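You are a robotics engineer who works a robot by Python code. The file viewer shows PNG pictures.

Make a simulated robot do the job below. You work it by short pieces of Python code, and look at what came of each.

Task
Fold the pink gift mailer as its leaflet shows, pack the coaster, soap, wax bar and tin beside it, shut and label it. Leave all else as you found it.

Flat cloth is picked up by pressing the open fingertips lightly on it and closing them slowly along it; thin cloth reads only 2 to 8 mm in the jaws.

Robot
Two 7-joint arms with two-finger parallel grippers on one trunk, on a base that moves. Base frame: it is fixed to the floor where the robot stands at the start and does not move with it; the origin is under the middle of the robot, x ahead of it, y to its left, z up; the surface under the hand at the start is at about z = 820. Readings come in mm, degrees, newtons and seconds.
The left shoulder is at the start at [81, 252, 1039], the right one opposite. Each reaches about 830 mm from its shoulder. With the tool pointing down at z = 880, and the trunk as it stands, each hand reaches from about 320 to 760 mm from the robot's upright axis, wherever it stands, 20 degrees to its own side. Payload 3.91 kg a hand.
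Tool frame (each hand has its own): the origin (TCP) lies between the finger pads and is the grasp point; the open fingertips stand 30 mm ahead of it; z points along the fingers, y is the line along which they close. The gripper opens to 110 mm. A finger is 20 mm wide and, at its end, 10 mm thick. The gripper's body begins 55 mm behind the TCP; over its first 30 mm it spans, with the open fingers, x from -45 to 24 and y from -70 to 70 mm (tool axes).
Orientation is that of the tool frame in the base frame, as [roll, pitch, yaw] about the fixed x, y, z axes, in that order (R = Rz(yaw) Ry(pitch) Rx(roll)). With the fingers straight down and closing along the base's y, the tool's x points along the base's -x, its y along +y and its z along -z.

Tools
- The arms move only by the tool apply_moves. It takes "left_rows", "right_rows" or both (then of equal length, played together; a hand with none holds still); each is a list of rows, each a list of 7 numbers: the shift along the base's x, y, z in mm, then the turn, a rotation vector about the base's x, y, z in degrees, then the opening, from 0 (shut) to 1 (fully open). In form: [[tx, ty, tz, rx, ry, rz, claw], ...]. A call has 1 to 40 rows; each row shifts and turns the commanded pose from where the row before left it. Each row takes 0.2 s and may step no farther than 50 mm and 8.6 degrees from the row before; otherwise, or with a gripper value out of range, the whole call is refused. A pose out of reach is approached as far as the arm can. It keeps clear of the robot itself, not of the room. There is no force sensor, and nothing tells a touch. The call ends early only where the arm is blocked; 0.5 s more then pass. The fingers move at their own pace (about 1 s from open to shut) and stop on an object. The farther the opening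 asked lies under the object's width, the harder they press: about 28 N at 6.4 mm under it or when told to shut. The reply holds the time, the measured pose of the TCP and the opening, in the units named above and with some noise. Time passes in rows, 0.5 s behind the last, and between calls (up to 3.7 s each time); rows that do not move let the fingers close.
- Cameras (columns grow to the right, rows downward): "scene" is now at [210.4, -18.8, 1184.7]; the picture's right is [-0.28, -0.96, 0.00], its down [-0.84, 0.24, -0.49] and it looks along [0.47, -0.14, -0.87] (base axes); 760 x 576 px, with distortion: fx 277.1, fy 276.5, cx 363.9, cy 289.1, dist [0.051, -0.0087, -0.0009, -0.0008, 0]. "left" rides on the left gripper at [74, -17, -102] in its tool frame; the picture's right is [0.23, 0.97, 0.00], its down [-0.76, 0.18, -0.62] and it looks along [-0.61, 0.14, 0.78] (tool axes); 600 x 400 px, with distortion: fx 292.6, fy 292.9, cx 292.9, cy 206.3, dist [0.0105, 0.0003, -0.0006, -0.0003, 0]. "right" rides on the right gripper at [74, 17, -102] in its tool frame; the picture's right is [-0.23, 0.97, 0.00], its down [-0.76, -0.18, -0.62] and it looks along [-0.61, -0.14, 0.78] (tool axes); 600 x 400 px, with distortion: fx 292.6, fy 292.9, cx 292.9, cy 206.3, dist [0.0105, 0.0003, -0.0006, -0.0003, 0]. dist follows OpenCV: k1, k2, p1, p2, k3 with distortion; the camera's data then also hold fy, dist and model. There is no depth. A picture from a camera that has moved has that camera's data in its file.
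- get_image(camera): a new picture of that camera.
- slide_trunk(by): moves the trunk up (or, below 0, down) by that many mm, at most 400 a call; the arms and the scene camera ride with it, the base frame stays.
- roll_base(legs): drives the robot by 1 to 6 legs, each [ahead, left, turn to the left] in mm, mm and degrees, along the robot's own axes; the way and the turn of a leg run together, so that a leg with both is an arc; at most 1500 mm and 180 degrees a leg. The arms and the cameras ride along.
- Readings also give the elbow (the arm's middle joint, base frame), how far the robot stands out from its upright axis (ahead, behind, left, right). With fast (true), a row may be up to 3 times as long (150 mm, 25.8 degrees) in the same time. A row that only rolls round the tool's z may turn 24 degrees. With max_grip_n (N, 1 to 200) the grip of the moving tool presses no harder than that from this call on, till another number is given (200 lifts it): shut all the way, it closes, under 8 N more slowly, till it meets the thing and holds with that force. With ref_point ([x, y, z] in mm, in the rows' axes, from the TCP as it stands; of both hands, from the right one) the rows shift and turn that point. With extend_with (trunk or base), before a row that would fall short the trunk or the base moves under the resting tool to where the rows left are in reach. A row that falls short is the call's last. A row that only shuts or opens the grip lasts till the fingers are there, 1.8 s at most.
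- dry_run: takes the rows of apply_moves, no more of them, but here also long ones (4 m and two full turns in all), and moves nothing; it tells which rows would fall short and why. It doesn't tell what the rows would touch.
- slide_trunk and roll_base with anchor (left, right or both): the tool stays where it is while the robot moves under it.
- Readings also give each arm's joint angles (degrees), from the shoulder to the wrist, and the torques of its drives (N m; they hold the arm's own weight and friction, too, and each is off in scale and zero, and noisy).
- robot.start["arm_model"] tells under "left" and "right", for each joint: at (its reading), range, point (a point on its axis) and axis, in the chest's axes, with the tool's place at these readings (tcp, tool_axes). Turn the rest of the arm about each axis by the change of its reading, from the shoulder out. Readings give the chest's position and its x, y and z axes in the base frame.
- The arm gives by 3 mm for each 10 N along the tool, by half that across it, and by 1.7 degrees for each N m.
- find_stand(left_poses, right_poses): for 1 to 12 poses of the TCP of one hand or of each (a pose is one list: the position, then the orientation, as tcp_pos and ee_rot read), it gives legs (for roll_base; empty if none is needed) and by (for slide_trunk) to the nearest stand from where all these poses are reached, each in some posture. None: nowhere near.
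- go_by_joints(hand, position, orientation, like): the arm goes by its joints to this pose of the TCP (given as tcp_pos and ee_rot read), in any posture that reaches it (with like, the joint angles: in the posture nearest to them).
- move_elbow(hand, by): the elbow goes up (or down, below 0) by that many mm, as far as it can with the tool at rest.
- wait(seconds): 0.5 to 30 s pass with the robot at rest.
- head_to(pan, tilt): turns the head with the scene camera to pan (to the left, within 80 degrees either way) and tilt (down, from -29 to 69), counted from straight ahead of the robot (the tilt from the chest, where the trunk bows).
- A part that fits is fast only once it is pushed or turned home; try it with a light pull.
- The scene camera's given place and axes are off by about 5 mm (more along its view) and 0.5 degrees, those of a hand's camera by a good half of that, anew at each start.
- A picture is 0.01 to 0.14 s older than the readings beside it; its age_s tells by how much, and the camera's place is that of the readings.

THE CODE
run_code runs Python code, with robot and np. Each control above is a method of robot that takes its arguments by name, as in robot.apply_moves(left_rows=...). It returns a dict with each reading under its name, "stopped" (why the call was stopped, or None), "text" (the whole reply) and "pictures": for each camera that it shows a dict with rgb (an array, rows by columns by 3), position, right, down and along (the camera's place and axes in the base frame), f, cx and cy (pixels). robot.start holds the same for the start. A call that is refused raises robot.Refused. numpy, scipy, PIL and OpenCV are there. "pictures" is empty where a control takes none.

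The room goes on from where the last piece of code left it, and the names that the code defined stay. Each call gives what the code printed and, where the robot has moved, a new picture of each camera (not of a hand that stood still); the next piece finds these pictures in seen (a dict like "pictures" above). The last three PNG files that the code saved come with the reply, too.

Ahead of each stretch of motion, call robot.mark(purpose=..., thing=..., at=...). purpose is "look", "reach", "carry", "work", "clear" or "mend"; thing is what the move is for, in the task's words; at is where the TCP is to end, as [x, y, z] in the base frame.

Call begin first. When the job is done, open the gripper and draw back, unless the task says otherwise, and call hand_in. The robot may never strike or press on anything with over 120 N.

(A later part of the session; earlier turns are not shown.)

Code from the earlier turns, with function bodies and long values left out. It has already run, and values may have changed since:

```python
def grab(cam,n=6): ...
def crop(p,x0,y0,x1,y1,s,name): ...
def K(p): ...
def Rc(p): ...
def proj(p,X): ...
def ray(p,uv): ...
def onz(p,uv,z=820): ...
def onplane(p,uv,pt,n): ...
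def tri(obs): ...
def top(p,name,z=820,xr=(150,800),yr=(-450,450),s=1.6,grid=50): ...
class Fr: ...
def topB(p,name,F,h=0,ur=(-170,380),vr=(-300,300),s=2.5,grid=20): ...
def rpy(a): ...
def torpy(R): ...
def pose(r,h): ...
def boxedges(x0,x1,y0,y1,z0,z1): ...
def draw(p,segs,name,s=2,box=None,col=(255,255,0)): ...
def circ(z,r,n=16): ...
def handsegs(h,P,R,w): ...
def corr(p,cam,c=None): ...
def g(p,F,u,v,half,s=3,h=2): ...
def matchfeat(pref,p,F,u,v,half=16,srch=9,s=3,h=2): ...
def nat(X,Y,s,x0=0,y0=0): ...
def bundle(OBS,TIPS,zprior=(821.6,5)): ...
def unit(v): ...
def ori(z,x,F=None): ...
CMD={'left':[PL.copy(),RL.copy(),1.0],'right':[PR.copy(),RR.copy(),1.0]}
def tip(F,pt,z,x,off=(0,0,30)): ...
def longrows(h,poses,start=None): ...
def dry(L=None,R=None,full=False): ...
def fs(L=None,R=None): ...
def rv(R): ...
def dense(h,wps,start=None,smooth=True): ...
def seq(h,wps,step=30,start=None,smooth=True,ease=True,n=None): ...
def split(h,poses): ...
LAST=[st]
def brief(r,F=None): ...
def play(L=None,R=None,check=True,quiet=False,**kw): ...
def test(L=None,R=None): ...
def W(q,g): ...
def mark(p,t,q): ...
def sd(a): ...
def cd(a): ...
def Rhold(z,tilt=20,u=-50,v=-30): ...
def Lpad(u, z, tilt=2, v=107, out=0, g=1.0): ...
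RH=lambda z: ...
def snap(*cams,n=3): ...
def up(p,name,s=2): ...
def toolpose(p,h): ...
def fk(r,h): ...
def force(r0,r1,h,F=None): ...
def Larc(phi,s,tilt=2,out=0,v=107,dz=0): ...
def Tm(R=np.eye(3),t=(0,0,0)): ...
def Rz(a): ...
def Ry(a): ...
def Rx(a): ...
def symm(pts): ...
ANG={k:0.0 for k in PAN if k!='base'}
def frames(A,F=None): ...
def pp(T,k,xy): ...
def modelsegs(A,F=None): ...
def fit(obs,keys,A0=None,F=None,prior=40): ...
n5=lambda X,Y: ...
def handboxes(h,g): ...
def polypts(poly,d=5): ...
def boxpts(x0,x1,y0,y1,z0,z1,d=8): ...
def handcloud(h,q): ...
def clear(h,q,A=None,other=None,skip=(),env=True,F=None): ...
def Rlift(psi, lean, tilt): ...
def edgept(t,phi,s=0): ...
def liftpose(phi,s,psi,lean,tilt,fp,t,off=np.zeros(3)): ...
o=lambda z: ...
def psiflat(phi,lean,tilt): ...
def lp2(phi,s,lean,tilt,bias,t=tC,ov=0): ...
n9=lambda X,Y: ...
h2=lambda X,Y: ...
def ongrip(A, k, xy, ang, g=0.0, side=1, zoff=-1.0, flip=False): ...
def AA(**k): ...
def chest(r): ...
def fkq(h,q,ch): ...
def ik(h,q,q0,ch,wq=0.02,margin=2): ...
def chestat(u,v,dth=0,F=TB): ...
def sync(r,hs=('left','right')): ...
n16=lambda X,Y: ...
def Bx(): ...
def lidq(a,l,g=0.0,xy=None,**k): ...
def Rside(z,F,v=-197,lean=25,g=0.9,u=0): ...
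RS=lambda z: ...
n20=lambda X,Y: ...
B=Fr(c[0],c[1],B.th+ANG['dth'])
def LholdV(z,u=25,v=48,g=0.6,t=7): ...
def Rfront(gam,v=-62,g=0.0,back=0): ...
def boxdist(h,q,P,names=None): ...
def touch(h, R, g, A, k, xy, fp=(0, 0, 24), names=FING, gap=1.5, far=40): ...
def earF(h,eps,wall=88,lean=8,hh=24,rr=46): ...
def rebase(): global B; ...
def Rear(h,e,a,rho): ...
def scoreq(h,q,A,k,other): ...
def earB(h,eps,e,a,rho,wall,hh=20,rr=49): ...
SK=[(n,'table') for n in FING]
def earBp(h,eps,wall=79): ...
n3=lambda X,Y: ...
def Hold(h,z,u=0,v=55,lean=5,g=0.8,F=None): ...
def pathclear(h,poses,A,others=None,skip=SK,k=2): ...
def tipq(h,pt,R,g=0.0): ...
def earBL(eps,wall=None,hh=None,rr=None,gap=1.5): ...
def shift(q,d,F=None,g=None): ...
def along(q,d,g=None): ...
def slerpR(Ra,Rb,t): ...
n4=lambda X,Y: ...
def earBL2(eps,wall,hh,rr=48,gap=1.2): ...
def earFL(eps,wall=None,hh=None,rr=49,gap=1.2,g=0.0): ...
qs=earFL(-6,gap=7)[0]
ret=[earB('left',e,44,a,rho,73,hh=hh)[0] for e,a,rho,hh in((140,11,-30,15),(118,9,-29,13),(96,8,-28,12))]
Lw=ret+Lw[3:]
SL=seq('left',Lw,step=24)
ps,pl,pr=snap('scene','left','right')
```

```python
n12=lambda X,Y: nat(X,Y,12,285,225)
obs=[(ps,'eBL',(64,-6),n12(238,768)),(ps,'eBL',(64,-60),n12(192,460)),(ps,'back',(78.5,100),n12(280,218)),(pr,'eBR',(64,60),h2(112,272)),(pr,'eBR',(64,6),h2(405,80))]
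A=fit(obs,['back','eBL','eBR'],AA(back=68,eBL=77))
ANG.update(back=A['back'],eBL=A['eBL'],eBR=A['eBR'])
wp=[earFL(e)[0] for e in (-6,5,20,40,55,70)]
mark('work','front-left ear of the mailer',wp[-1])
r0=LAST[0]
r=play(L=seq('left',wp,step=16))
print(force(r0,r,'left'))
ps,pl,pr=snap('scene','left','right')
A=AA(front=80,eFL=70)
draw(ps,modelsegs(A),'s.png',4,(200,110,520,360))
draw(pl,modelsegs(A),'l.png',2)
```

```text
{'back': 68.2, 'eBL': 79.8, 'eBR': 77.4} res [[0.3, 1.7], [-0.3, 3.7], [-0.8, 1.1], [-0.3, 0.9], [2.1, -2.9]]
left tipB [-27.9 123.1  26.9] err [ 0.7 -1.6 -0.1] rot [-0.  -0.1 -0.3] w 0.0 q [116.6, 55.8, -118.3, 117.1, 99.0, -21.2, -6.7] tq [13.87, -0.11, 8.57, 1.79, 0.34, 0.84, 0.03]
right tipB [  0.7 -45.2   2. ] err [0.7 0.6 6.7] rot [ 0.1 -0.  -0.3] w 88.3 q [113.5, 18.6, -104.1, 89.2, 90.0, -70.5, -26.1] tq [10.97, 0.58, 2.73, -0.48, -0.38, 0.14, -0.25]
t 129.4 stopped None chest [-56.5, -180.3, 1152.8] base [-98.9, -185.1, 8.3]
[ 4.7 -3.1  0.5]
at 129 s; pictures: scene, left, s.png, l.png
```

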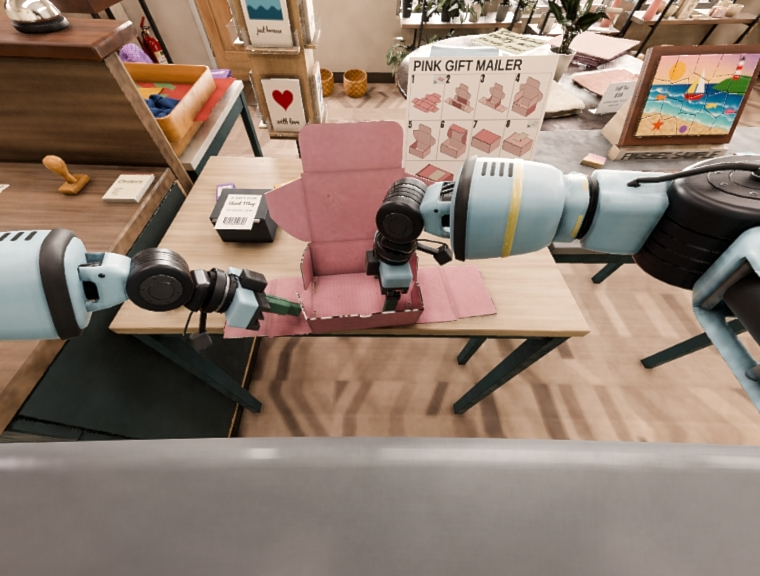

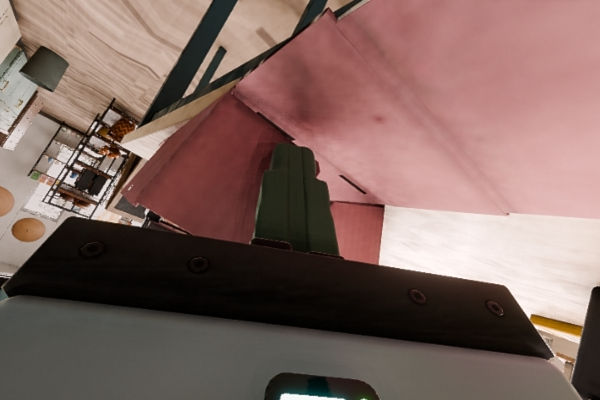

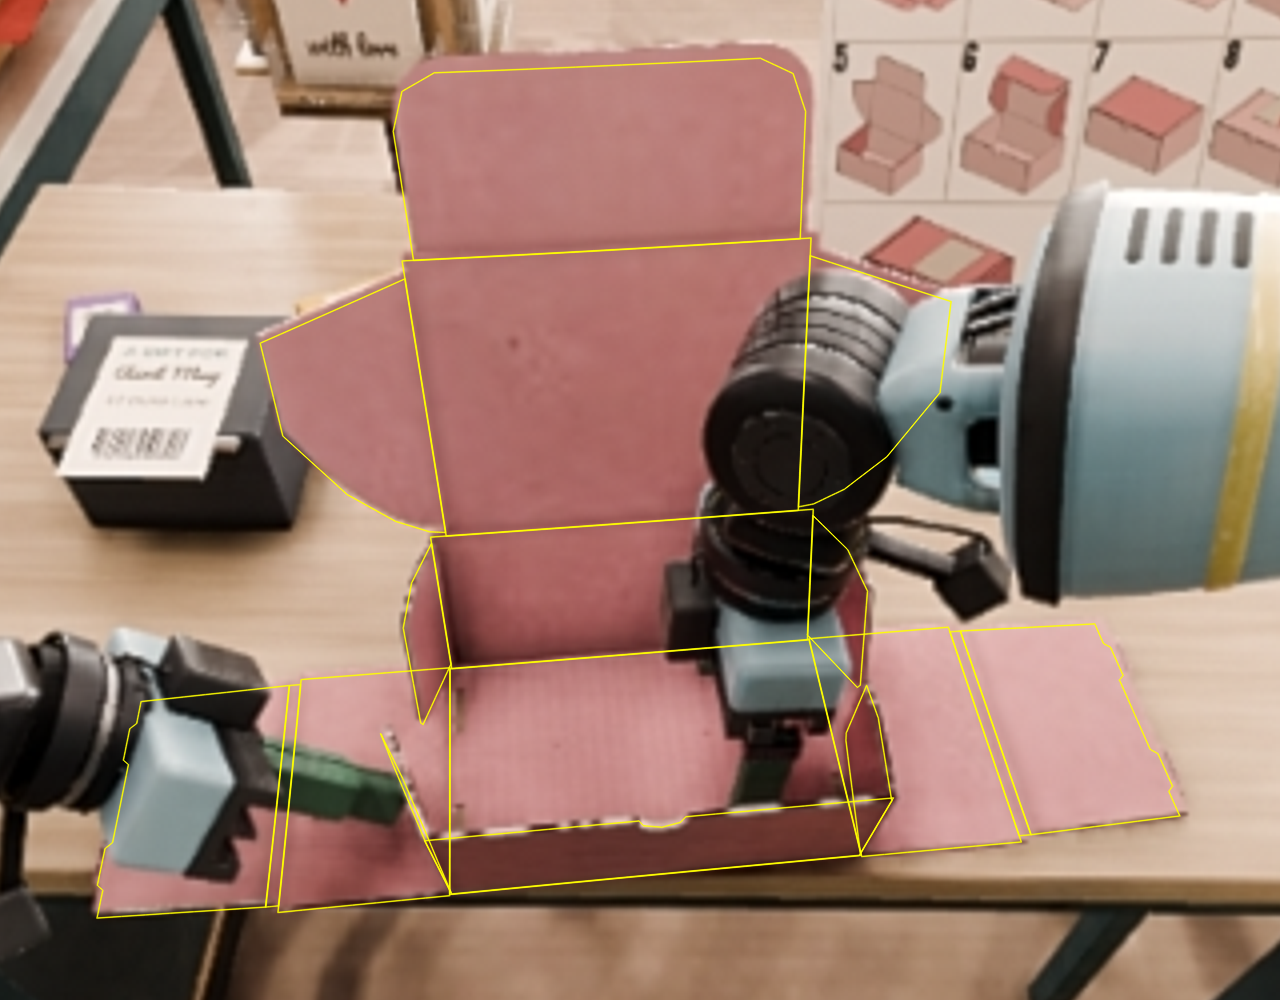

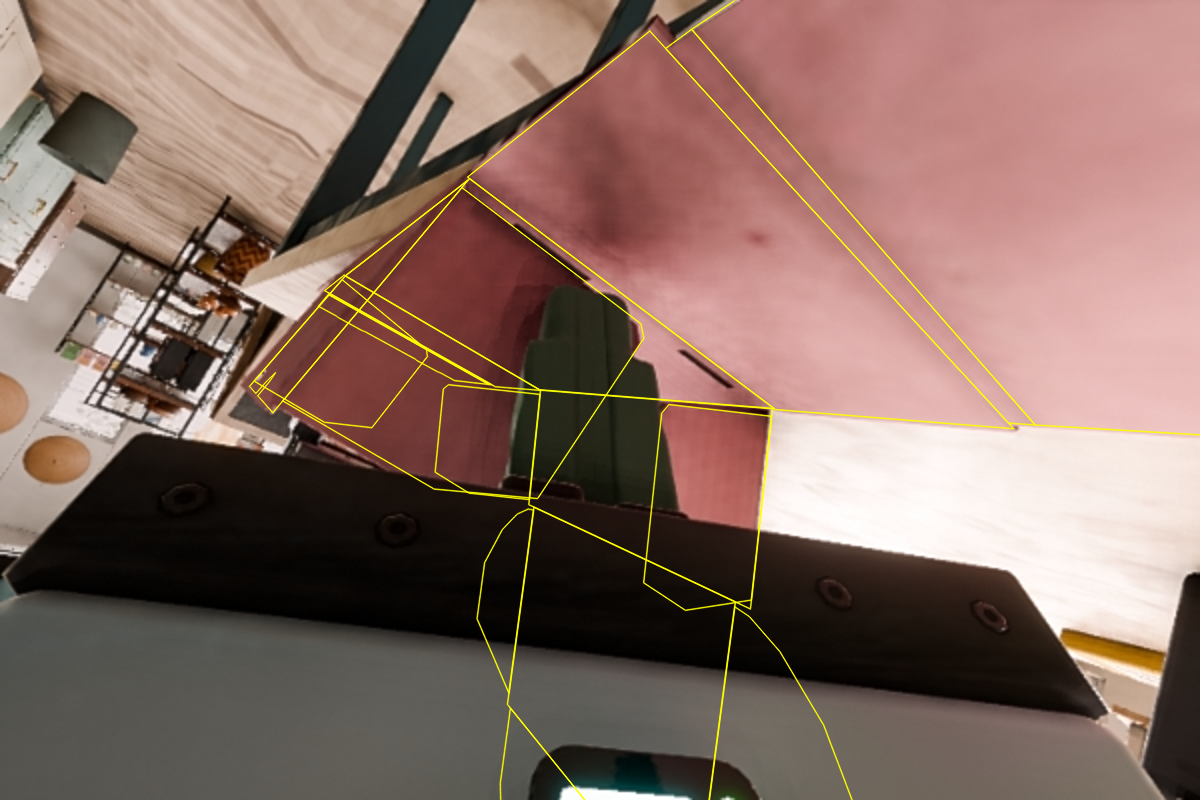

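```python
wp=[]
for e,w,hh in((85,80,21),(100,80,21),(115,79,20),(130,77,19),(143,74,18),(155,72,17),(167,70,16)):
    q,A=earFL(e,w,hh);wp.append(q);print(e,np.round(B.l(q[0]+q[1]@[0,0,30])),clear('left',q,A,other=Hold('right',3),skip=SK)[:5])
mark('work','front-left ear of the mailer',wp[-1])
r0=LAST[0]
S=seq('left',wp,step=15)
r=play(L=S+[S[-1]]*8)
print(force(r0,r,'left'))
ps,pl,pr=snap('scene','left','right')
A=AA(front=70,eFL=167)
draw(ps,modelsegs(A),'s.png',4,(200,110,520,360))
draw(pl,modelsegs(A),'l.png',2)
draw(pr,modelsegs(A),'r.png',2)
```

```text
85 [-23. 113.  28.] [(1.2, 'f-tip', 'eFL'), (3.0, 'f+tip', 'eFL'), (14.8, 'f-', 'eFL'), (16.9, 'f+tip', 'oL'), (19.4, 'f+', 'eFL')]
100 [-21. 100.  28.] [(1.2, 'f-tip', 'eFL'), (4.8, 'f+tip', 'eFL'), (14.4, 'f-', 'eFL'), (17.3, 'f+tip', 'oL'), (19.4, 'f+tip', 'base')]
115 [-22.  87.  28.] [(1.2, 'f-tip', 'eFL'), (6.5, 'f+tip', 'eFL'), (13.2, 'f-', 'eFL'), (16.9, 'f+tip', 'base'), (17.3, 'f+tip', 'oL')]
130 [-27.  75.  28.] [(1.2, 'f-tip', 'eFL'), (8.6, 'f+tip', 'eFL'), (12.6, 'f-', 'eFL'), (16.6, 'f+tip', 'base'), (19.5, 'f-tip', 'base')]
143 [-35.  65.  27.] [(1.2, 'f-tip', 'eFL'), (8.3, 'f+tip', 'eFL'), (10.1, 'f-', 'eFL'), (15.8, 'f+tip', 'base'), (18.8, 'f-tip', 'base')]
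155 [-41.  59.  25.] [(1.2, 'f-tip', 'eFL'), (8.8, 'f-', 'eFL'), (9.4, 'f+tip', 'eFL'), (13.3, 'rail', 'eBL'), (14.3, 'f+tip', 'base')]
167 [-50.  53.  22.] [(1.2, 'f-tip', 'eFL'), (5.3, 'f-', 'eFL'), (8.1, 'f+tip', 'eFL'), (10.4, 'f-tip', 'front'), (11.1, 'f+tip', 'base')]
left tipB [-48.6  52.1  20.5] err [ 1.6 -0.6 -1.8] rot [-0.2  0.1 -0.2] w 0.0 q [114.2, 43.7, -116.0, 112.7, 103.5, -22.2, -7.3] tq [15.83, -0.52, 8.13, 2.07, 0.25, 0.75, 0.09]
right tipB [  0.7 -45.2   2. ] err [0.7 0.6 6.7] rot [ 0.1 -0.  -0.3] w 88.3 q [113.2, 18.5, -104.2, 89.1, 89.9, -70.4, -26.2] tq [11.12, 1.08, 2.24, -0.39, -0.44, 0.13, -0.18]
t 132.6 stopped None chest [-57.1, -179.7, 1153.0] base [-98.9, -185.1, 8.3]
[-0.6  1.6  2.2]
at 133 s; pictures: scene, left, s.png, l.png, r.png
```

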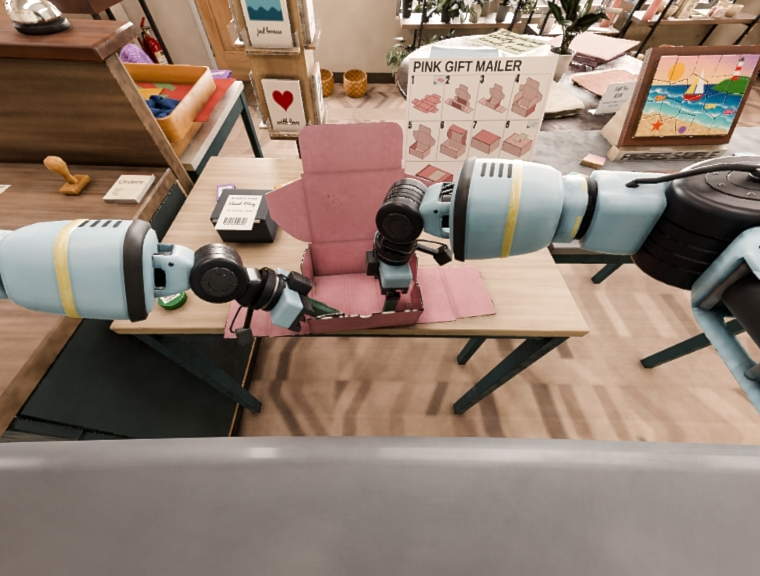

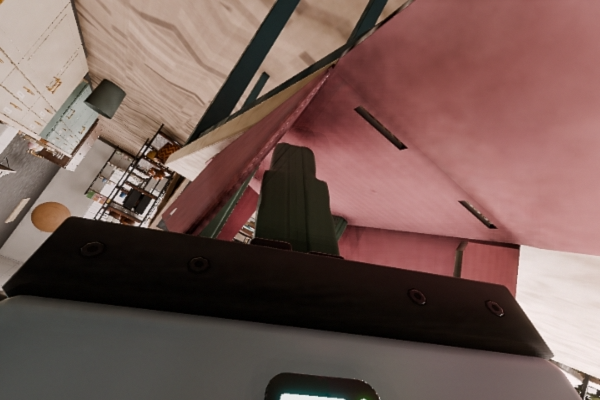

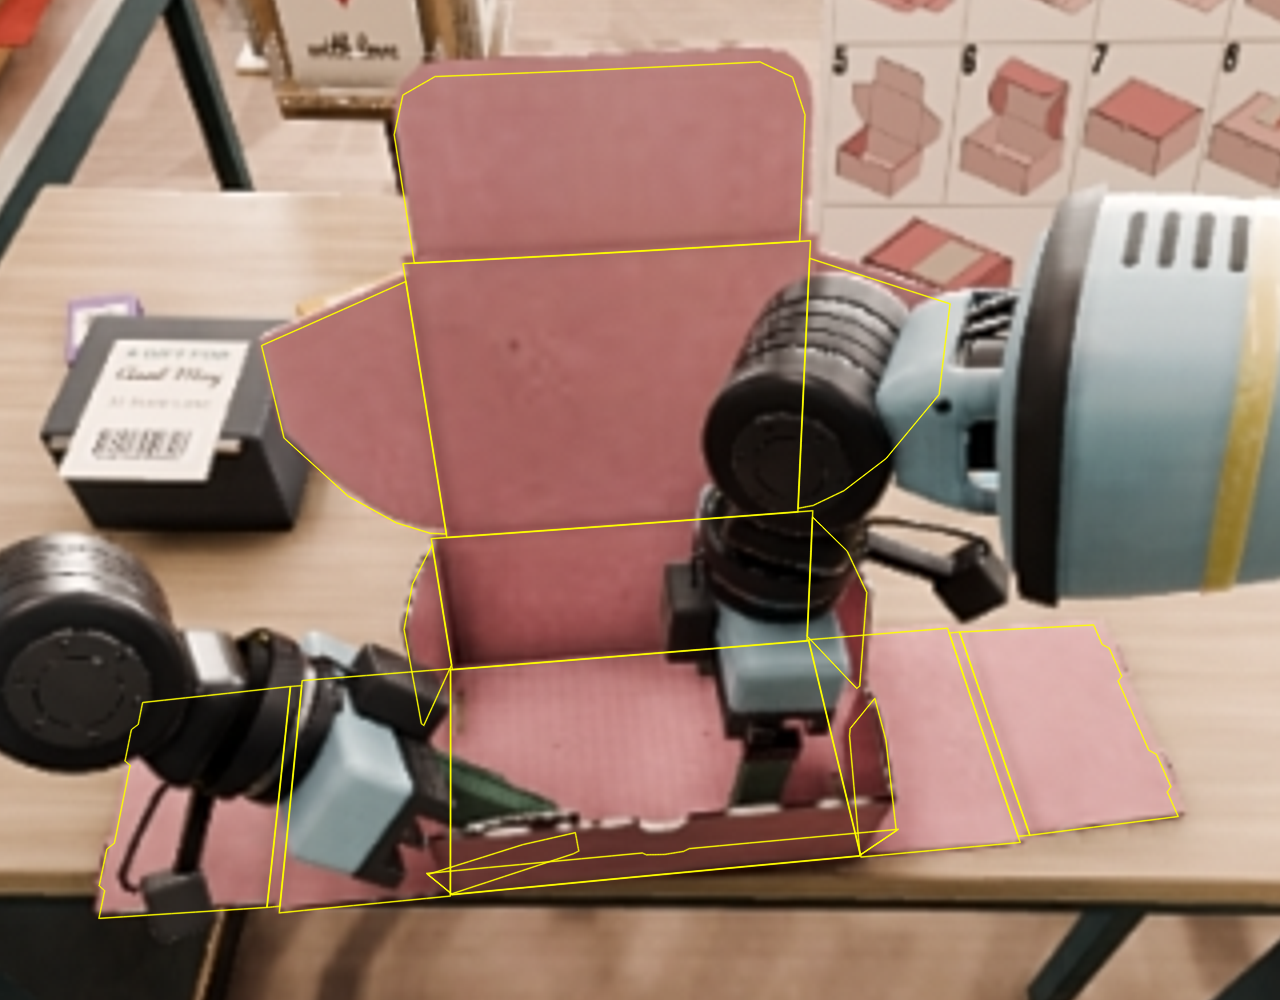

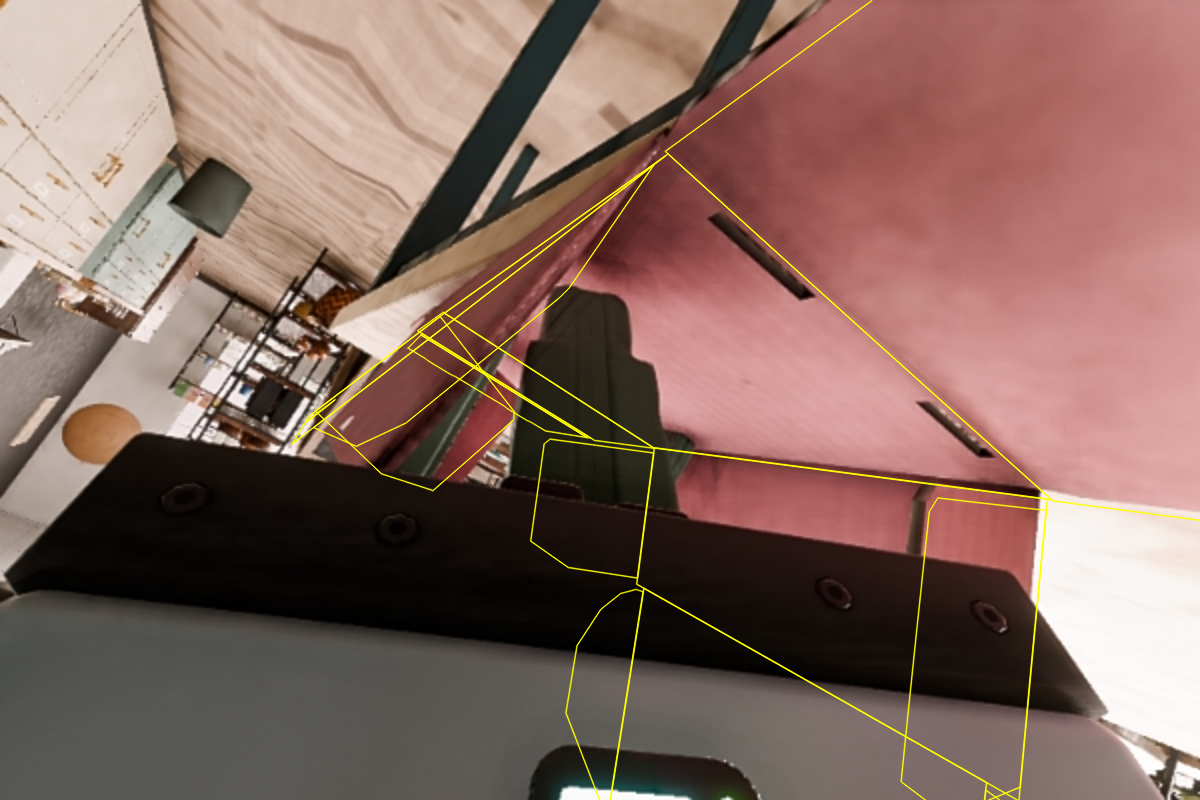

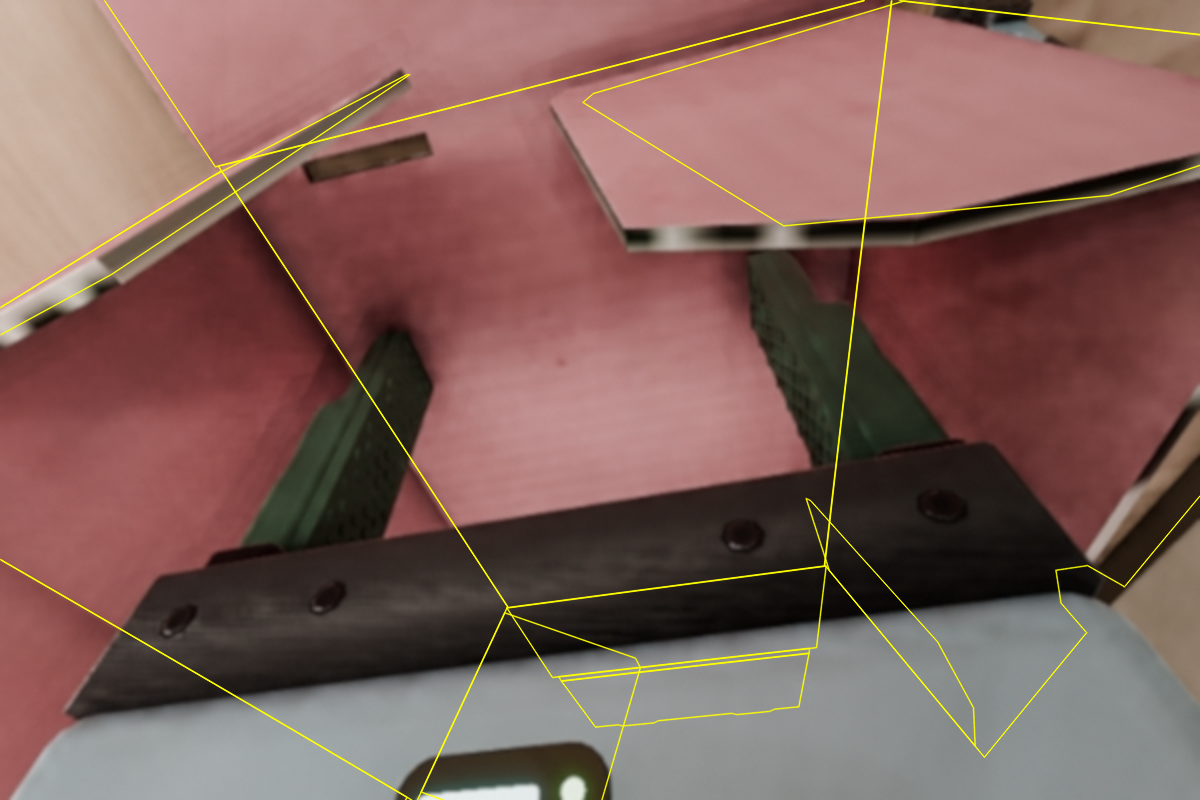

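```python
wp=[earFL(e,w,hh)[0] for e,w,hh in((150,78,14),(130,79,13),(110,80,12),(92,80,11.5),(74,80,12))]
for q in wp: print(np.round(B.l(q[0]+q[1]@[0,0,30])),clear('left',q,AA(front=80,eFL=60),skip=SK+['eFL'])[:2])
mark('clear','front-left ear of the mailer',wp[-1])
r=play(L=seq('left',wp,step=18))
ps,pl,pr=snap('scene','left','right')
A=AA(front=80,eFL=88)
draw(ps,modelsegs(A),'s.png',8,(270,220,440,345))
draw(pl,modelsegs(A),'l.png',2)
```

```text
[-36.  61.  20.] [(8.8, 'f+tip', 'base'), (11.9, 'f-tip', 'base')]
[-26.  75.  20.] [(9.4, 'f+tip', 'base'), (12.1, 'f-tip', 'base')]
[-20.  91.  19.] [(8.2, 'f+tip', 'base'), (8.3, 'f+tip', 'oL')]
[-20. 107.  19.] [(7.9, 'f+tip', 'oL'), (10.5, 'f-tip', 'oL')]
[-25. 122.  18.] [(7.7, 'f+tip', 'oL'), (10.1, 'f-tip', 'oL')]
left tipB [-24.9 119.8  17. ] err [ 0.3 -1.6 -1.4] rot [-0.4  0.2  0. ] w 0.0 q [114.2, 54.8, -116.9, 115.0, 101.7, -21.3, -10.1] tq [14.01, -0.73, 8.44, 1.44, 0.28, 0.63, 0.05]
right tipB [  0.7 -45.2   2. ] err [0.7 0.6 6.7] rot [ 0.1 -0.  -0.3] w 88.3 q [113.4, 18.6, -104.2, 89.2, 90.0, -70.5, -26.2] tq [11.27, 1.21, 2.33, -0.16, -0.41, 0.09, -0.16]
t 134.5 stopped None chest [-55.3, -179.3, 1154.6] base [-98.9, -185.1, 8.3]
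at 134 s; pictures: scene, left, s.png, l.png
```

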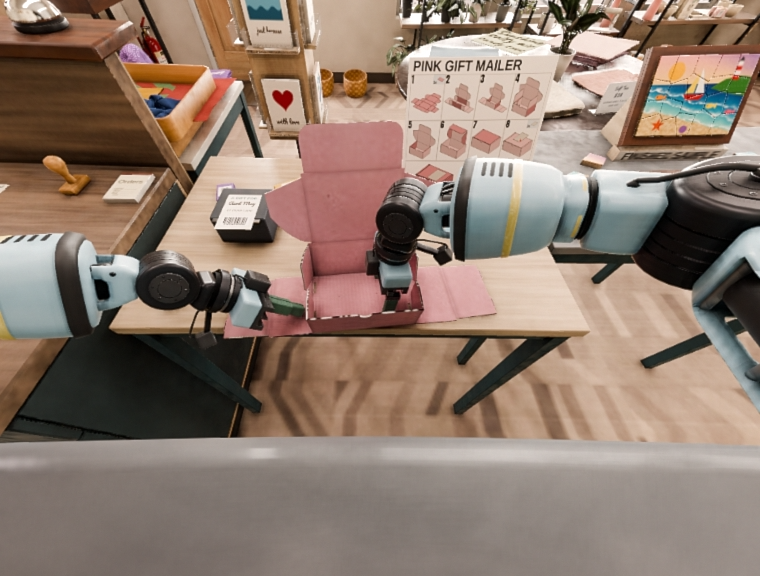

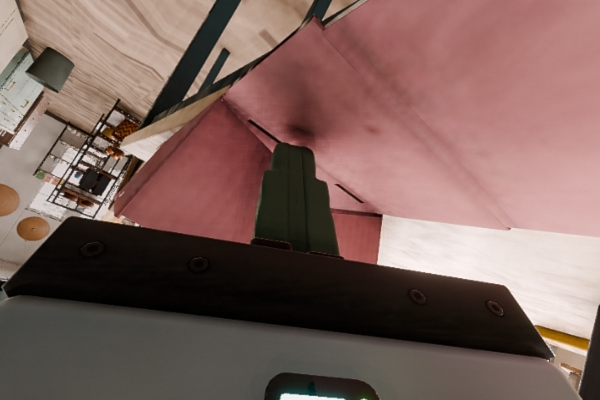

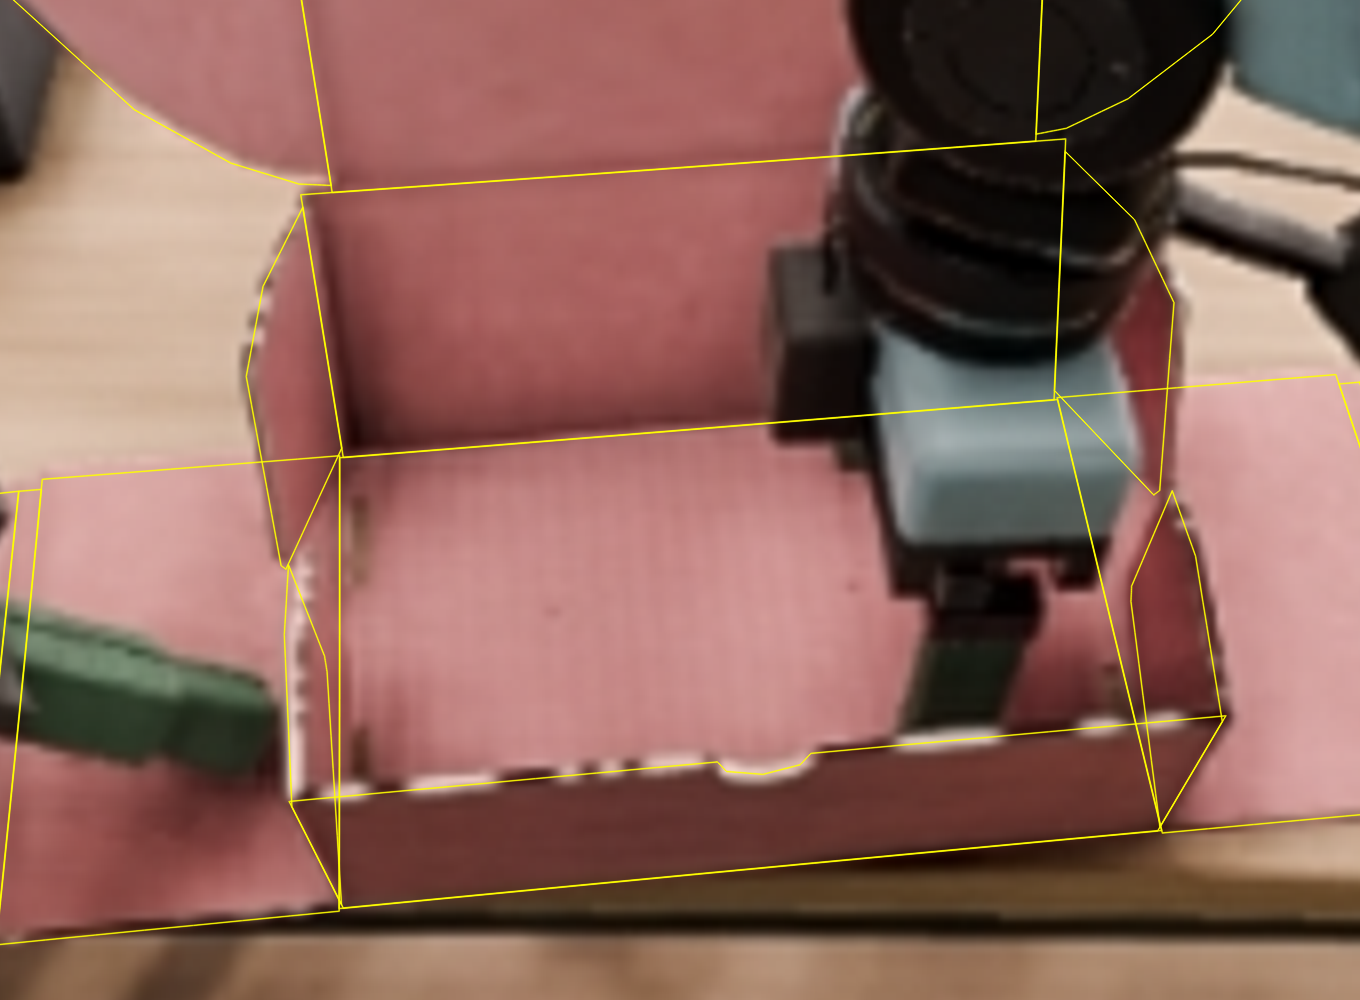

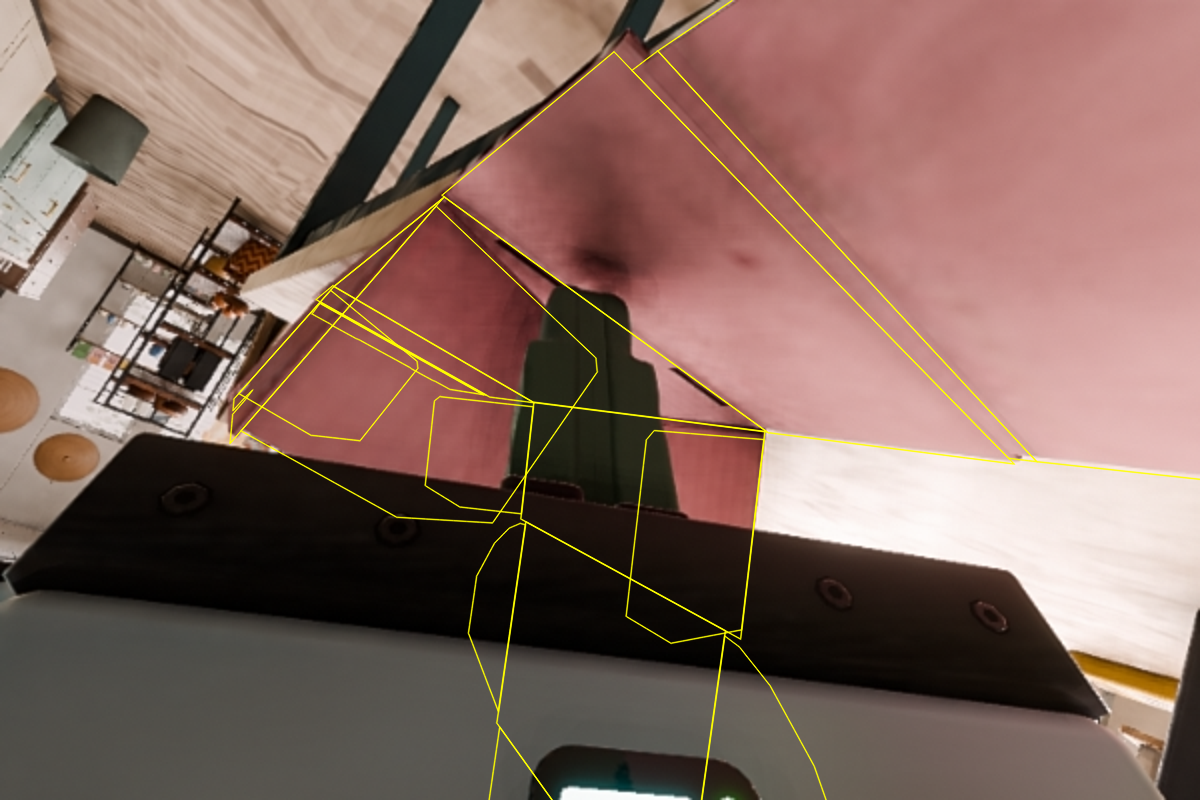

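```python
ANG.update(front=80,eFL=91)
def earBL3(eps,wall,hh,a,rho,rr=50,gap=1.0):
    A=AA(back=wall,eBL=eps);R=Rear('left',44,a,rho)
    return touch('left',R,0.0,A,'eBL',(rr,-hh),fp=(0,0,26),far=25,gap=gap),A
tab=((74,68,38,8,-28),(95,72,37,10,-30),(110,78,31,11,-30),(122,82,24,12,-30),(135,82,19,13,-30),(150,80,16,14,-30),(159,79,14,15,-30),(167,78,13,16,-30))
wp=[]
for t in tab:
    q,A=earBL3(*t);wp.append(q);print(t,np.round(B.l(q[0]+q[1]@[0,0,30])),clear('left',q,A,other=Hold('right',3),skip=SK)[:6])
```

```text
(74, 68, 38, 8, -28) [ 45. 123.  51.] [(1.0, 'f-tip', 'eBL'), (6.9, 'f+tip', 'eBL'), (10.9, 'f-', 'eBL'), (21.0, 'f+', 'eBL'), (38.8, 'f+tip', 'back'), (39.4, 'f+tip', 'oL')]
(95, 72, 37, 10, -30) [ 35. 104.  50.] [(1.0, 'f-tip', 'eBL'), (4.7, 'f+tip', 'eBL'), (15.4, 'f-', 'eBL'), (22.1, 'f+', 'eBL'), (31.5, 'f-tip', 'eFL'), (33.3, 'f-', 'eFL')]
(110, 78, 31, 11, -30) [28. 90. 40.] [(1.0, 'f-tip', 'eBL'), (3.2, 'f+tip', 'eBL'), (17.9, 'f-', 'eBL'), (18.6, 'f-', 'eFL'), (21.1, 'f+', 'eBL'), (22.5, 'f-tip', 'eFL')]
(122, 82, 24, 12, -30) [28. 79. 29.] [(1.0, 'f+tip', 'eBL'), (1.7, 'f-tip', 'eBL'), (14.2, 'f-', 'eFL'), (18.0, 'f+tip', 'base'), (18.2, 'f-', 'eBL'), (18.6, 'f+', 'eBL')]
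(135, 82, 19, 13, -30) [31. 69. 24.] [(1.0, 'f+tip', 'eBL'), (2.4, 'f-tip', 'eBL'), (12.6, 'f+tip', 'base'), (12.9, 'rail', 'eFL'), (15.2, 'f+', 'eBL'), (15.9, 'f-', 'eFL')]
(150, 80, 16, 14, -30) [40. 59. 21.] [(1.0, 'f+tip', 'eBL'), (3.2, 'f-tip', 'eBL'), (6.6, 'rail', 'eFL'), (9.5, 'f+tip', 'base'), (10.6, 'f+', 'eBL'), (13.1, 'f-tip', 'base')]
(159, 79, 14, 15, -30) [44. 55. 18.] [(1.0, 'f+tip', 'eBL'), (4.6, 'rail', 'eFL'), (6.0, 'f-tip', 'eBL'), (7.1, 'f+tip', 'base'), (10.1, 'f+', 'eBL'), (11.0, 'f-tip', 'base')]
(167, 78, 13, 16, -30) [50. 51. 17.] [(1.0, 'f+tip', 'eBL'), (4.5, 'rail', 'eFL'), (5.4, 'f+tip', 'base'), (6.7, 'f-tip', 'eBL'), (8.1, 'f+', 'eBL'), (9.1, 'f-tip', 'base')]
at 134 s; pictures: none, as the robot has not moved
```

```python
def earBL3(eps,wall,hh,a,rho,e=44,rr=50,gap=1.0):
    A=AA(back=wall,eBL=eps);R=Rear('left',e,a,rho)
    return touch('left',R,0.0,A,'eBL',(rr,-hh),fp=(0,0,26),far=25,gap=gap),A
res=[]
for e in(40,44,48):
  for a in(8,12,16):
    for rho in(-10,-20,-30):
        q,A=earBL3(167,79,13,a,rho,e);c=clear('left',q,A,other=Hold('right',3),skip=SK+['f+tip','f-tip'])
        res.append((c[0][0],e,a,rho,c[:3]))
for x in sorted(res,reverse=True)[:8]: print(x)
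```

```text
(7.2, 48, 16, -30, [(7.2, 'f+', 'eBL'), (9.2, 'rail', 'eFL'), (9.8, 'neck', 'wL')])
(5.0, 44, 12, -30, [(5.0, 'rail', 'eFL'), (5.3, 'neck', 'wL'), (6.7, 'f+', 'eBL')])
(4.8, 48, 12, -30, [(4.8, 'neck', 'wL'), (5.7, 'body', 'wL'), (6.2, 'f+', 'eBL')])
(4.2, 44, 16, -30, [(4.2, 'rail', 'eFL'), (7.6, 'f+', 'eBL'), (11.3, 'neck', 'wL')])
(3.5, 40, 8, -30, [(3.5, 'neck', 'wL'), (3.8, 'rail', 'eFL'), (5.4, 'f+', 'eBL')])
(1.7, 40, 12, -30, [(1.7, 'rail', 'eFL'), (7.0, 'f+', 'eBL'), (9.5, 'neck', 'wL')])
(1.5, 40, 8, -20, [(1.5, 'rail', 'eFL'), (3.6, 'neck', 'wL'), (5.5, 'f+', 'eBL')])
(0.9, 48, 16, -20, [(0.9, 'body', 'wL'), (2.5, 'rail', 'eFL'), (4.2, 'rail', 'wL')])
at 134 s; pictures: none, as the robot has not moved
```

```python
tab=((74,68,38,9,-29,45),(95,72,37,12,-31,46),(110,78,31,14,-33,47),(122,82,24,15,-34,48),(135,82,19,16,-34,48),(150,80,16,17,-34,49),(159,79,14.5,17,-34,49),(166,78,13.5,17,-34,49))
wp=[]
for t in tab:
    q,A=earBL3(*t);wp.append(q);print(t,np.round(B.l(q[0]+q[1]@[0,0,30])),clear('left',q,A,other=Hold('right',3),skip=SK)[2:6])
mid=tipq('left',(10,129,38),slerpR(CMD['left'][1],wp[0][1],0.5))
S=seq('left',[mid]+wp,step=17)
pathclear('left',S[:7],AA(),k=2)
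mark('mend','back-left ear of the mailer, which sprang back too far',wp[-1])
r0=LAST[0]
r=play(L=S)
ps,pl,pr=snap('scene','left','right')
A=AA(back=78,eBL=165)
draw(ps,modelsegs(A),'s.png',4,(200,110,520,360))
draw(pr,modelsegs(A),'r.png',2)
```

```text
(74, 68, 38, 9, -29, 45) [ 45. 122.  51.] [(9.8, 'f-', 'eBL'), (20.4, 'f+', 'eBL'), (38.8, 'f+tip', 'back'), (39.5, 'f+tip', 'oL')]
(95, 72, 37, 12, -31, 46) [ 35. 105.  50.] [(14.8, 'f-', 'eBL'), (22.3, 'f+', 'eBL'), (31.5, 'f-tip', 'eFL'), (32.7, 'f-', 'eFL')]
(110, 78, 31, 14, -33, 47) [29. 91. 40.] [(15.8, 'f-', 'eBL'), (17.8, 'f-', 'eFL'), (20.5, 'f+', 'eBL'), (22.2, 'f-tip', 'eFL')]
(122, 82, 24, 15, -34, 48) [28. 79. 29.] [(14.0, 'f-', 'eFL'), (15.7, 'f-', 'eBL'), (17.9, 'f+', 'eBL'), (18.4, 'f+tip', 'base')]
(135, 82, 19, 16, -34, 48) [32. 69. 23.] [(12.7, 'f+tip', 'base'), (13.1, 'rail', 'eFL'), (15.8, 'f-', 'eFL'), (15.9, 'f+', 'eBL')]
(150, 80, 16, 17, -34, 49) [38. 60. 21.] [(10.3, 'f+tip', 'base'), (11.1, 'rail', 'eFL'), (13.5, 'f+', 'eBL'), (13.8, 'f-tip', 'base')]
(159, 79, 14.5, 17, -34, 49) [45. 54. 19.] [(7.9, 'f+tip', 'base'), (9.7, 'f+', 'eBL'), (10.5, 'rail', 'eFL'), (11.9, 'f-tip', 'base')]
(166, 78, 13.5, 17, -34, 49) [50. 51. 17.] [(6.4, 'f+tip', 'base'), (7.6, 'f+', 'eBL'), (10.1, 'f-tip', 'base'), (10.7, 'f+tip', 'back')]
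0 [-21. 123.  21.] 0.0 [(10.4, 'f+tip', 'oL'), (13.1, 'f-tip', 'oL')]
1 [-10. 127.  27.] 0.0 [(16.6, 'f+tip', 'oL'), (18.5, 'f-tip', 'eFL')]
2 [  3. 129.  35.] 0.0 [(16.2, 'f+tip', 'eBL'), (16.7, 'f-tip', 'eBL')]
3 [ 18. 128.  41.] 0.0 [(9.9, 'f-tip', 'eBL'), (11.7, 'f+tip', 'eBL')]
4 [ 37. 124.  48.] 0.0 [(5.0, 'f-tip', 'eBL'), (11.3, 'f+tip', 'eBL')]
5 [ 45. 122.  51.] 0.0 [(5.2, 'f-tip', 'eBL'), (10.9, 'f+tip', 'eBL')]
6 [ 38. 111.  50.] 0.0 [(-2.7, 'f-tip', 'eBL'), (0.0, 'f+tip', 'eBL')]
left tipB [52.4 50.  15.1] err [ 2.3 -0.8 -2. ] rot [-0.5 -0.1 -0.1] w 0.0 q [119.3, 35.4, -120.9, 100.8, 88.4, -19.7, 32.5] tq [17.52, -0.76, 8.76, 0.38, -0.03, 0.99, 0.1]
right tipB [  0.7 -45.2   2. ] err [0.7 0.6 6.7] rot [ 0.1 -0.  -0.3] w 88.3 q [113.0, 18.5, -104.3, 88.9, 89.9, -70.3, -26.3] tq [10.82, 0.68, 2.38, -0.59, -0.36, 0.13, -0.24]
t 137.6 stopped None chest [-57.3, -180.1, 1155.9] base [-98.9, -185.1, 8.3]
at 138 s; pictures: scene, left, s.png, r.png
```

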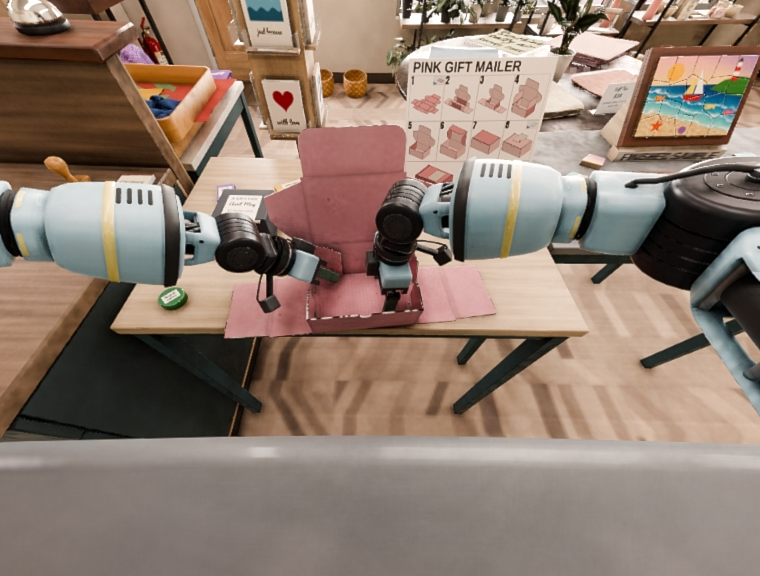

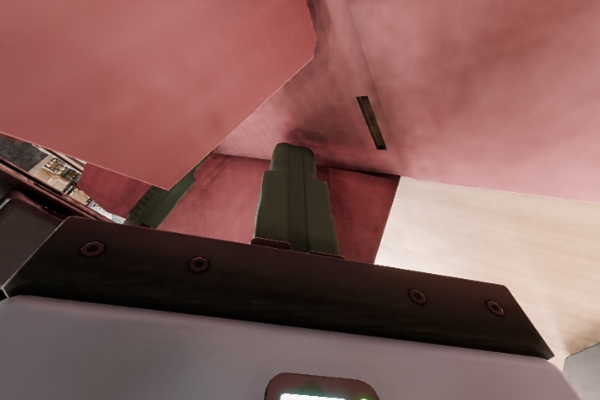

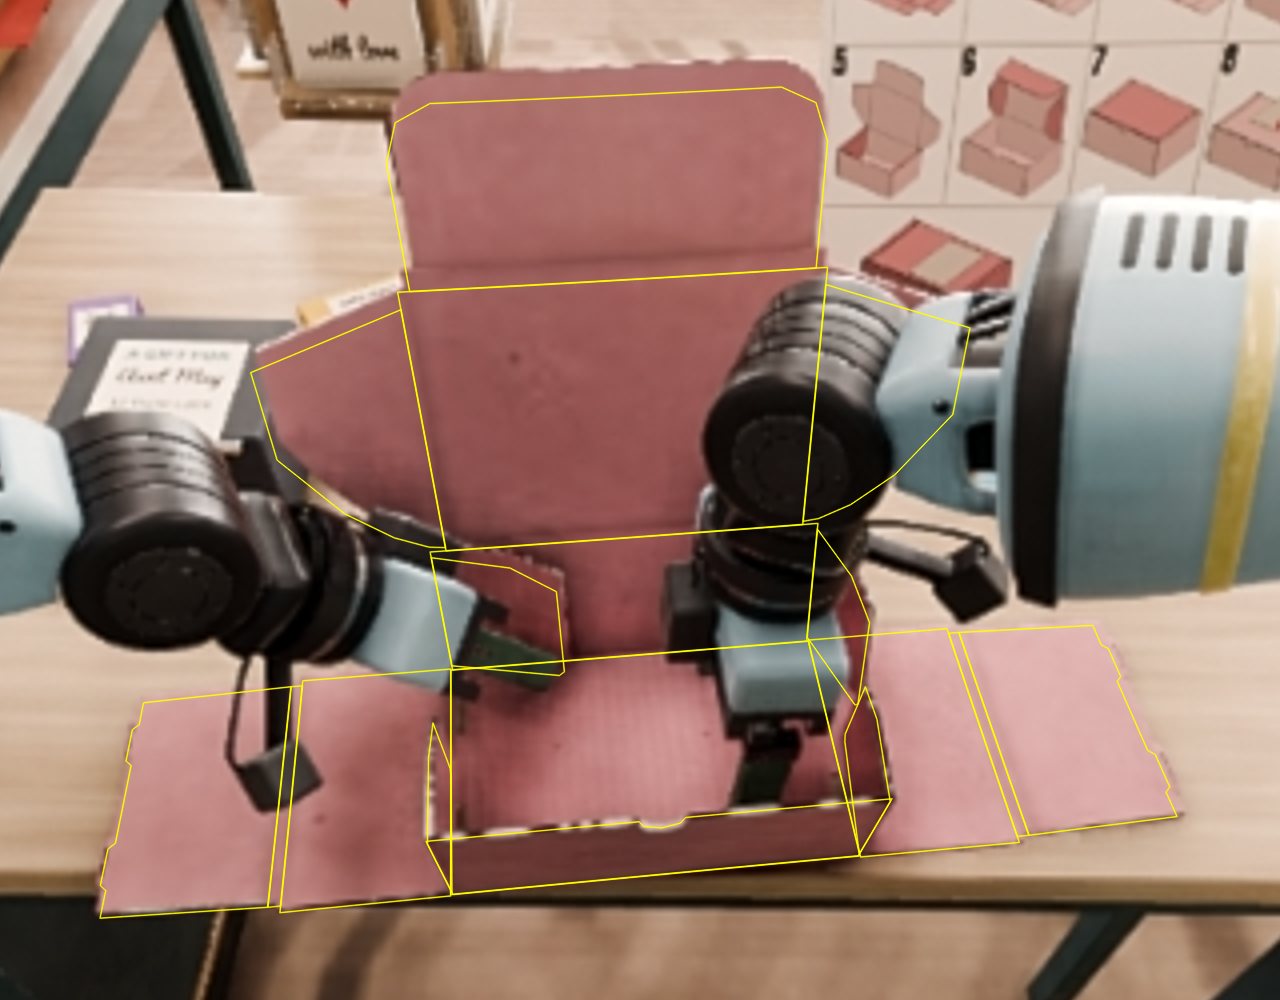

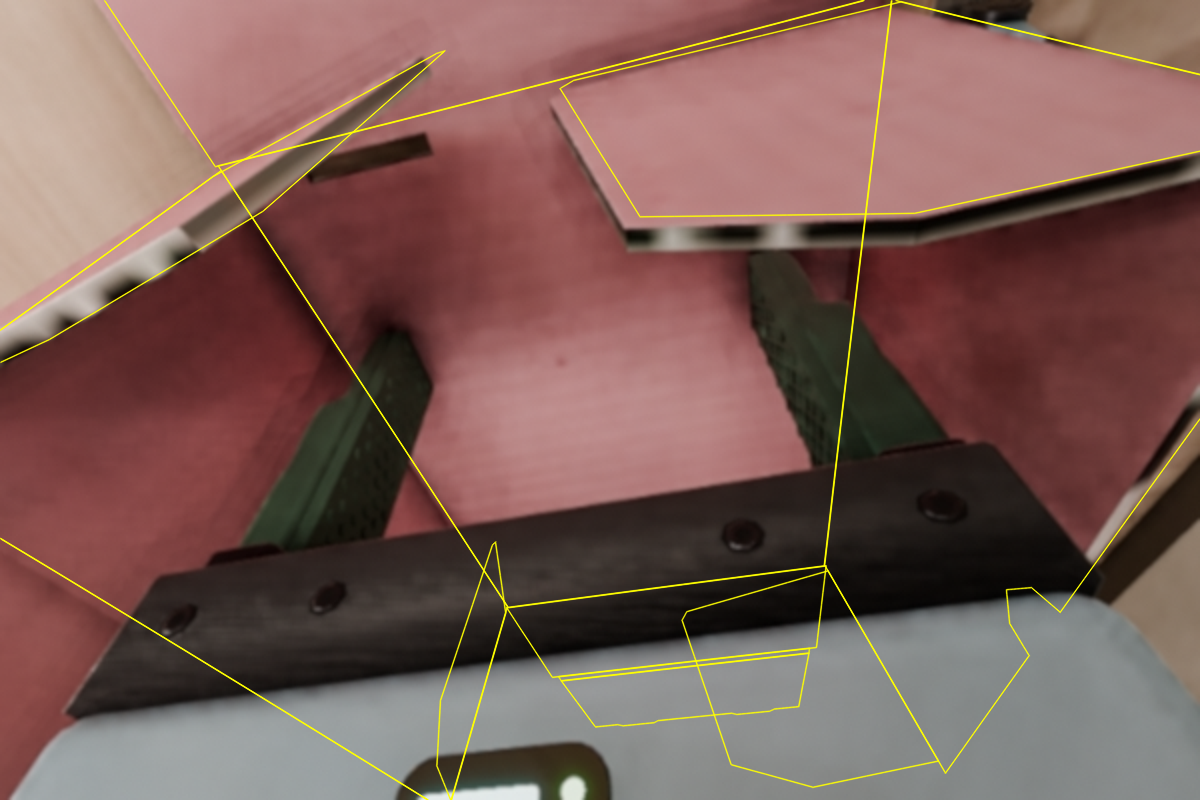

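```python
wp=[earBL3(*t)[0] for t in ((150,76,11,17,-34,49),(130,78,9,17,-35,49),(110,80,8.5,17,-36,49),(92,80,8,17,-37,49),(76,80,9,17,-38,49))]
for q in wp: print(np.round(B.l(q[0]+q[1]@[0,0,30])),clear('left',q,AA(back=78),skip=SK+['eBL'])[:3])
mark('clear','back-left ear of the mailer',wp[-1])
r=play(L=seq('left',wp,step=18))
ps,pl,pr=snap('scene','left','right')
A=AA(back=74,eBL=89)
draw(ps,modelsegs(A),'s.png',8,(270,220,440,345))
draw(pr,modelsegs(A),'r.png',2)
```

```text
[39. 60. 18.] [(7.5, 'f+tip', 'base'), (8.9, 'rail', 'eFL'), (11.3, 'f-tip', 'base')]
[30. 73. 17.] [(6.6, 'f+tip', 'base'), (8.1, 'rail', 'eFL'), (10.1, 'f-tip', 'base')]
[23. 90. 16.] [(5.1, 'f+tip', 'base'), (5.3, 'f+tip', 'oL'), (8.4, 'f-', 'eFL')]
[ 24. 107.  15.] [(4.9, 'f+tip', 'oL'), (8.7, 'f-tip', 'oL'), (12.7, 'f-tip', 'base')]
[ 29. 120.  15.] [(5.4, 'f+tip', 'oL'), (8.9, 'f-tip', 'oL'), (20.5, 'f+', 'oL')]
left tipB [ 32.2 119.   14.6] err [ 3.  -1.3 -0.8] rot [-0.1 -0.  -0.1] w 0.0 q [121.8, 47.2, -123.7, 108.6, 92.3, -20.1, 26.9] tq [16.51, -1.01, 8.55, 0.95, 0.19, 0.7, 0.07]
right tipB [  0.7 -45.2   2. ] err [0.7 0.6 6.7] rot [ 0.1 -0.  -0.3] w 88.3 q [113.5, 18.6, -104.1, 89.2, 90.0, -70.5, -26.1] tq [11.04, 0.96, 2.37, -0.55, -0.42, 0.11, -0.22]
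t 139.4 stopped None chest [-56.2, -179.8, 1153.1] base [-98.9, -185.1, 8.3]
at 139 s; pictures: scene, left, s.png, r.png
```

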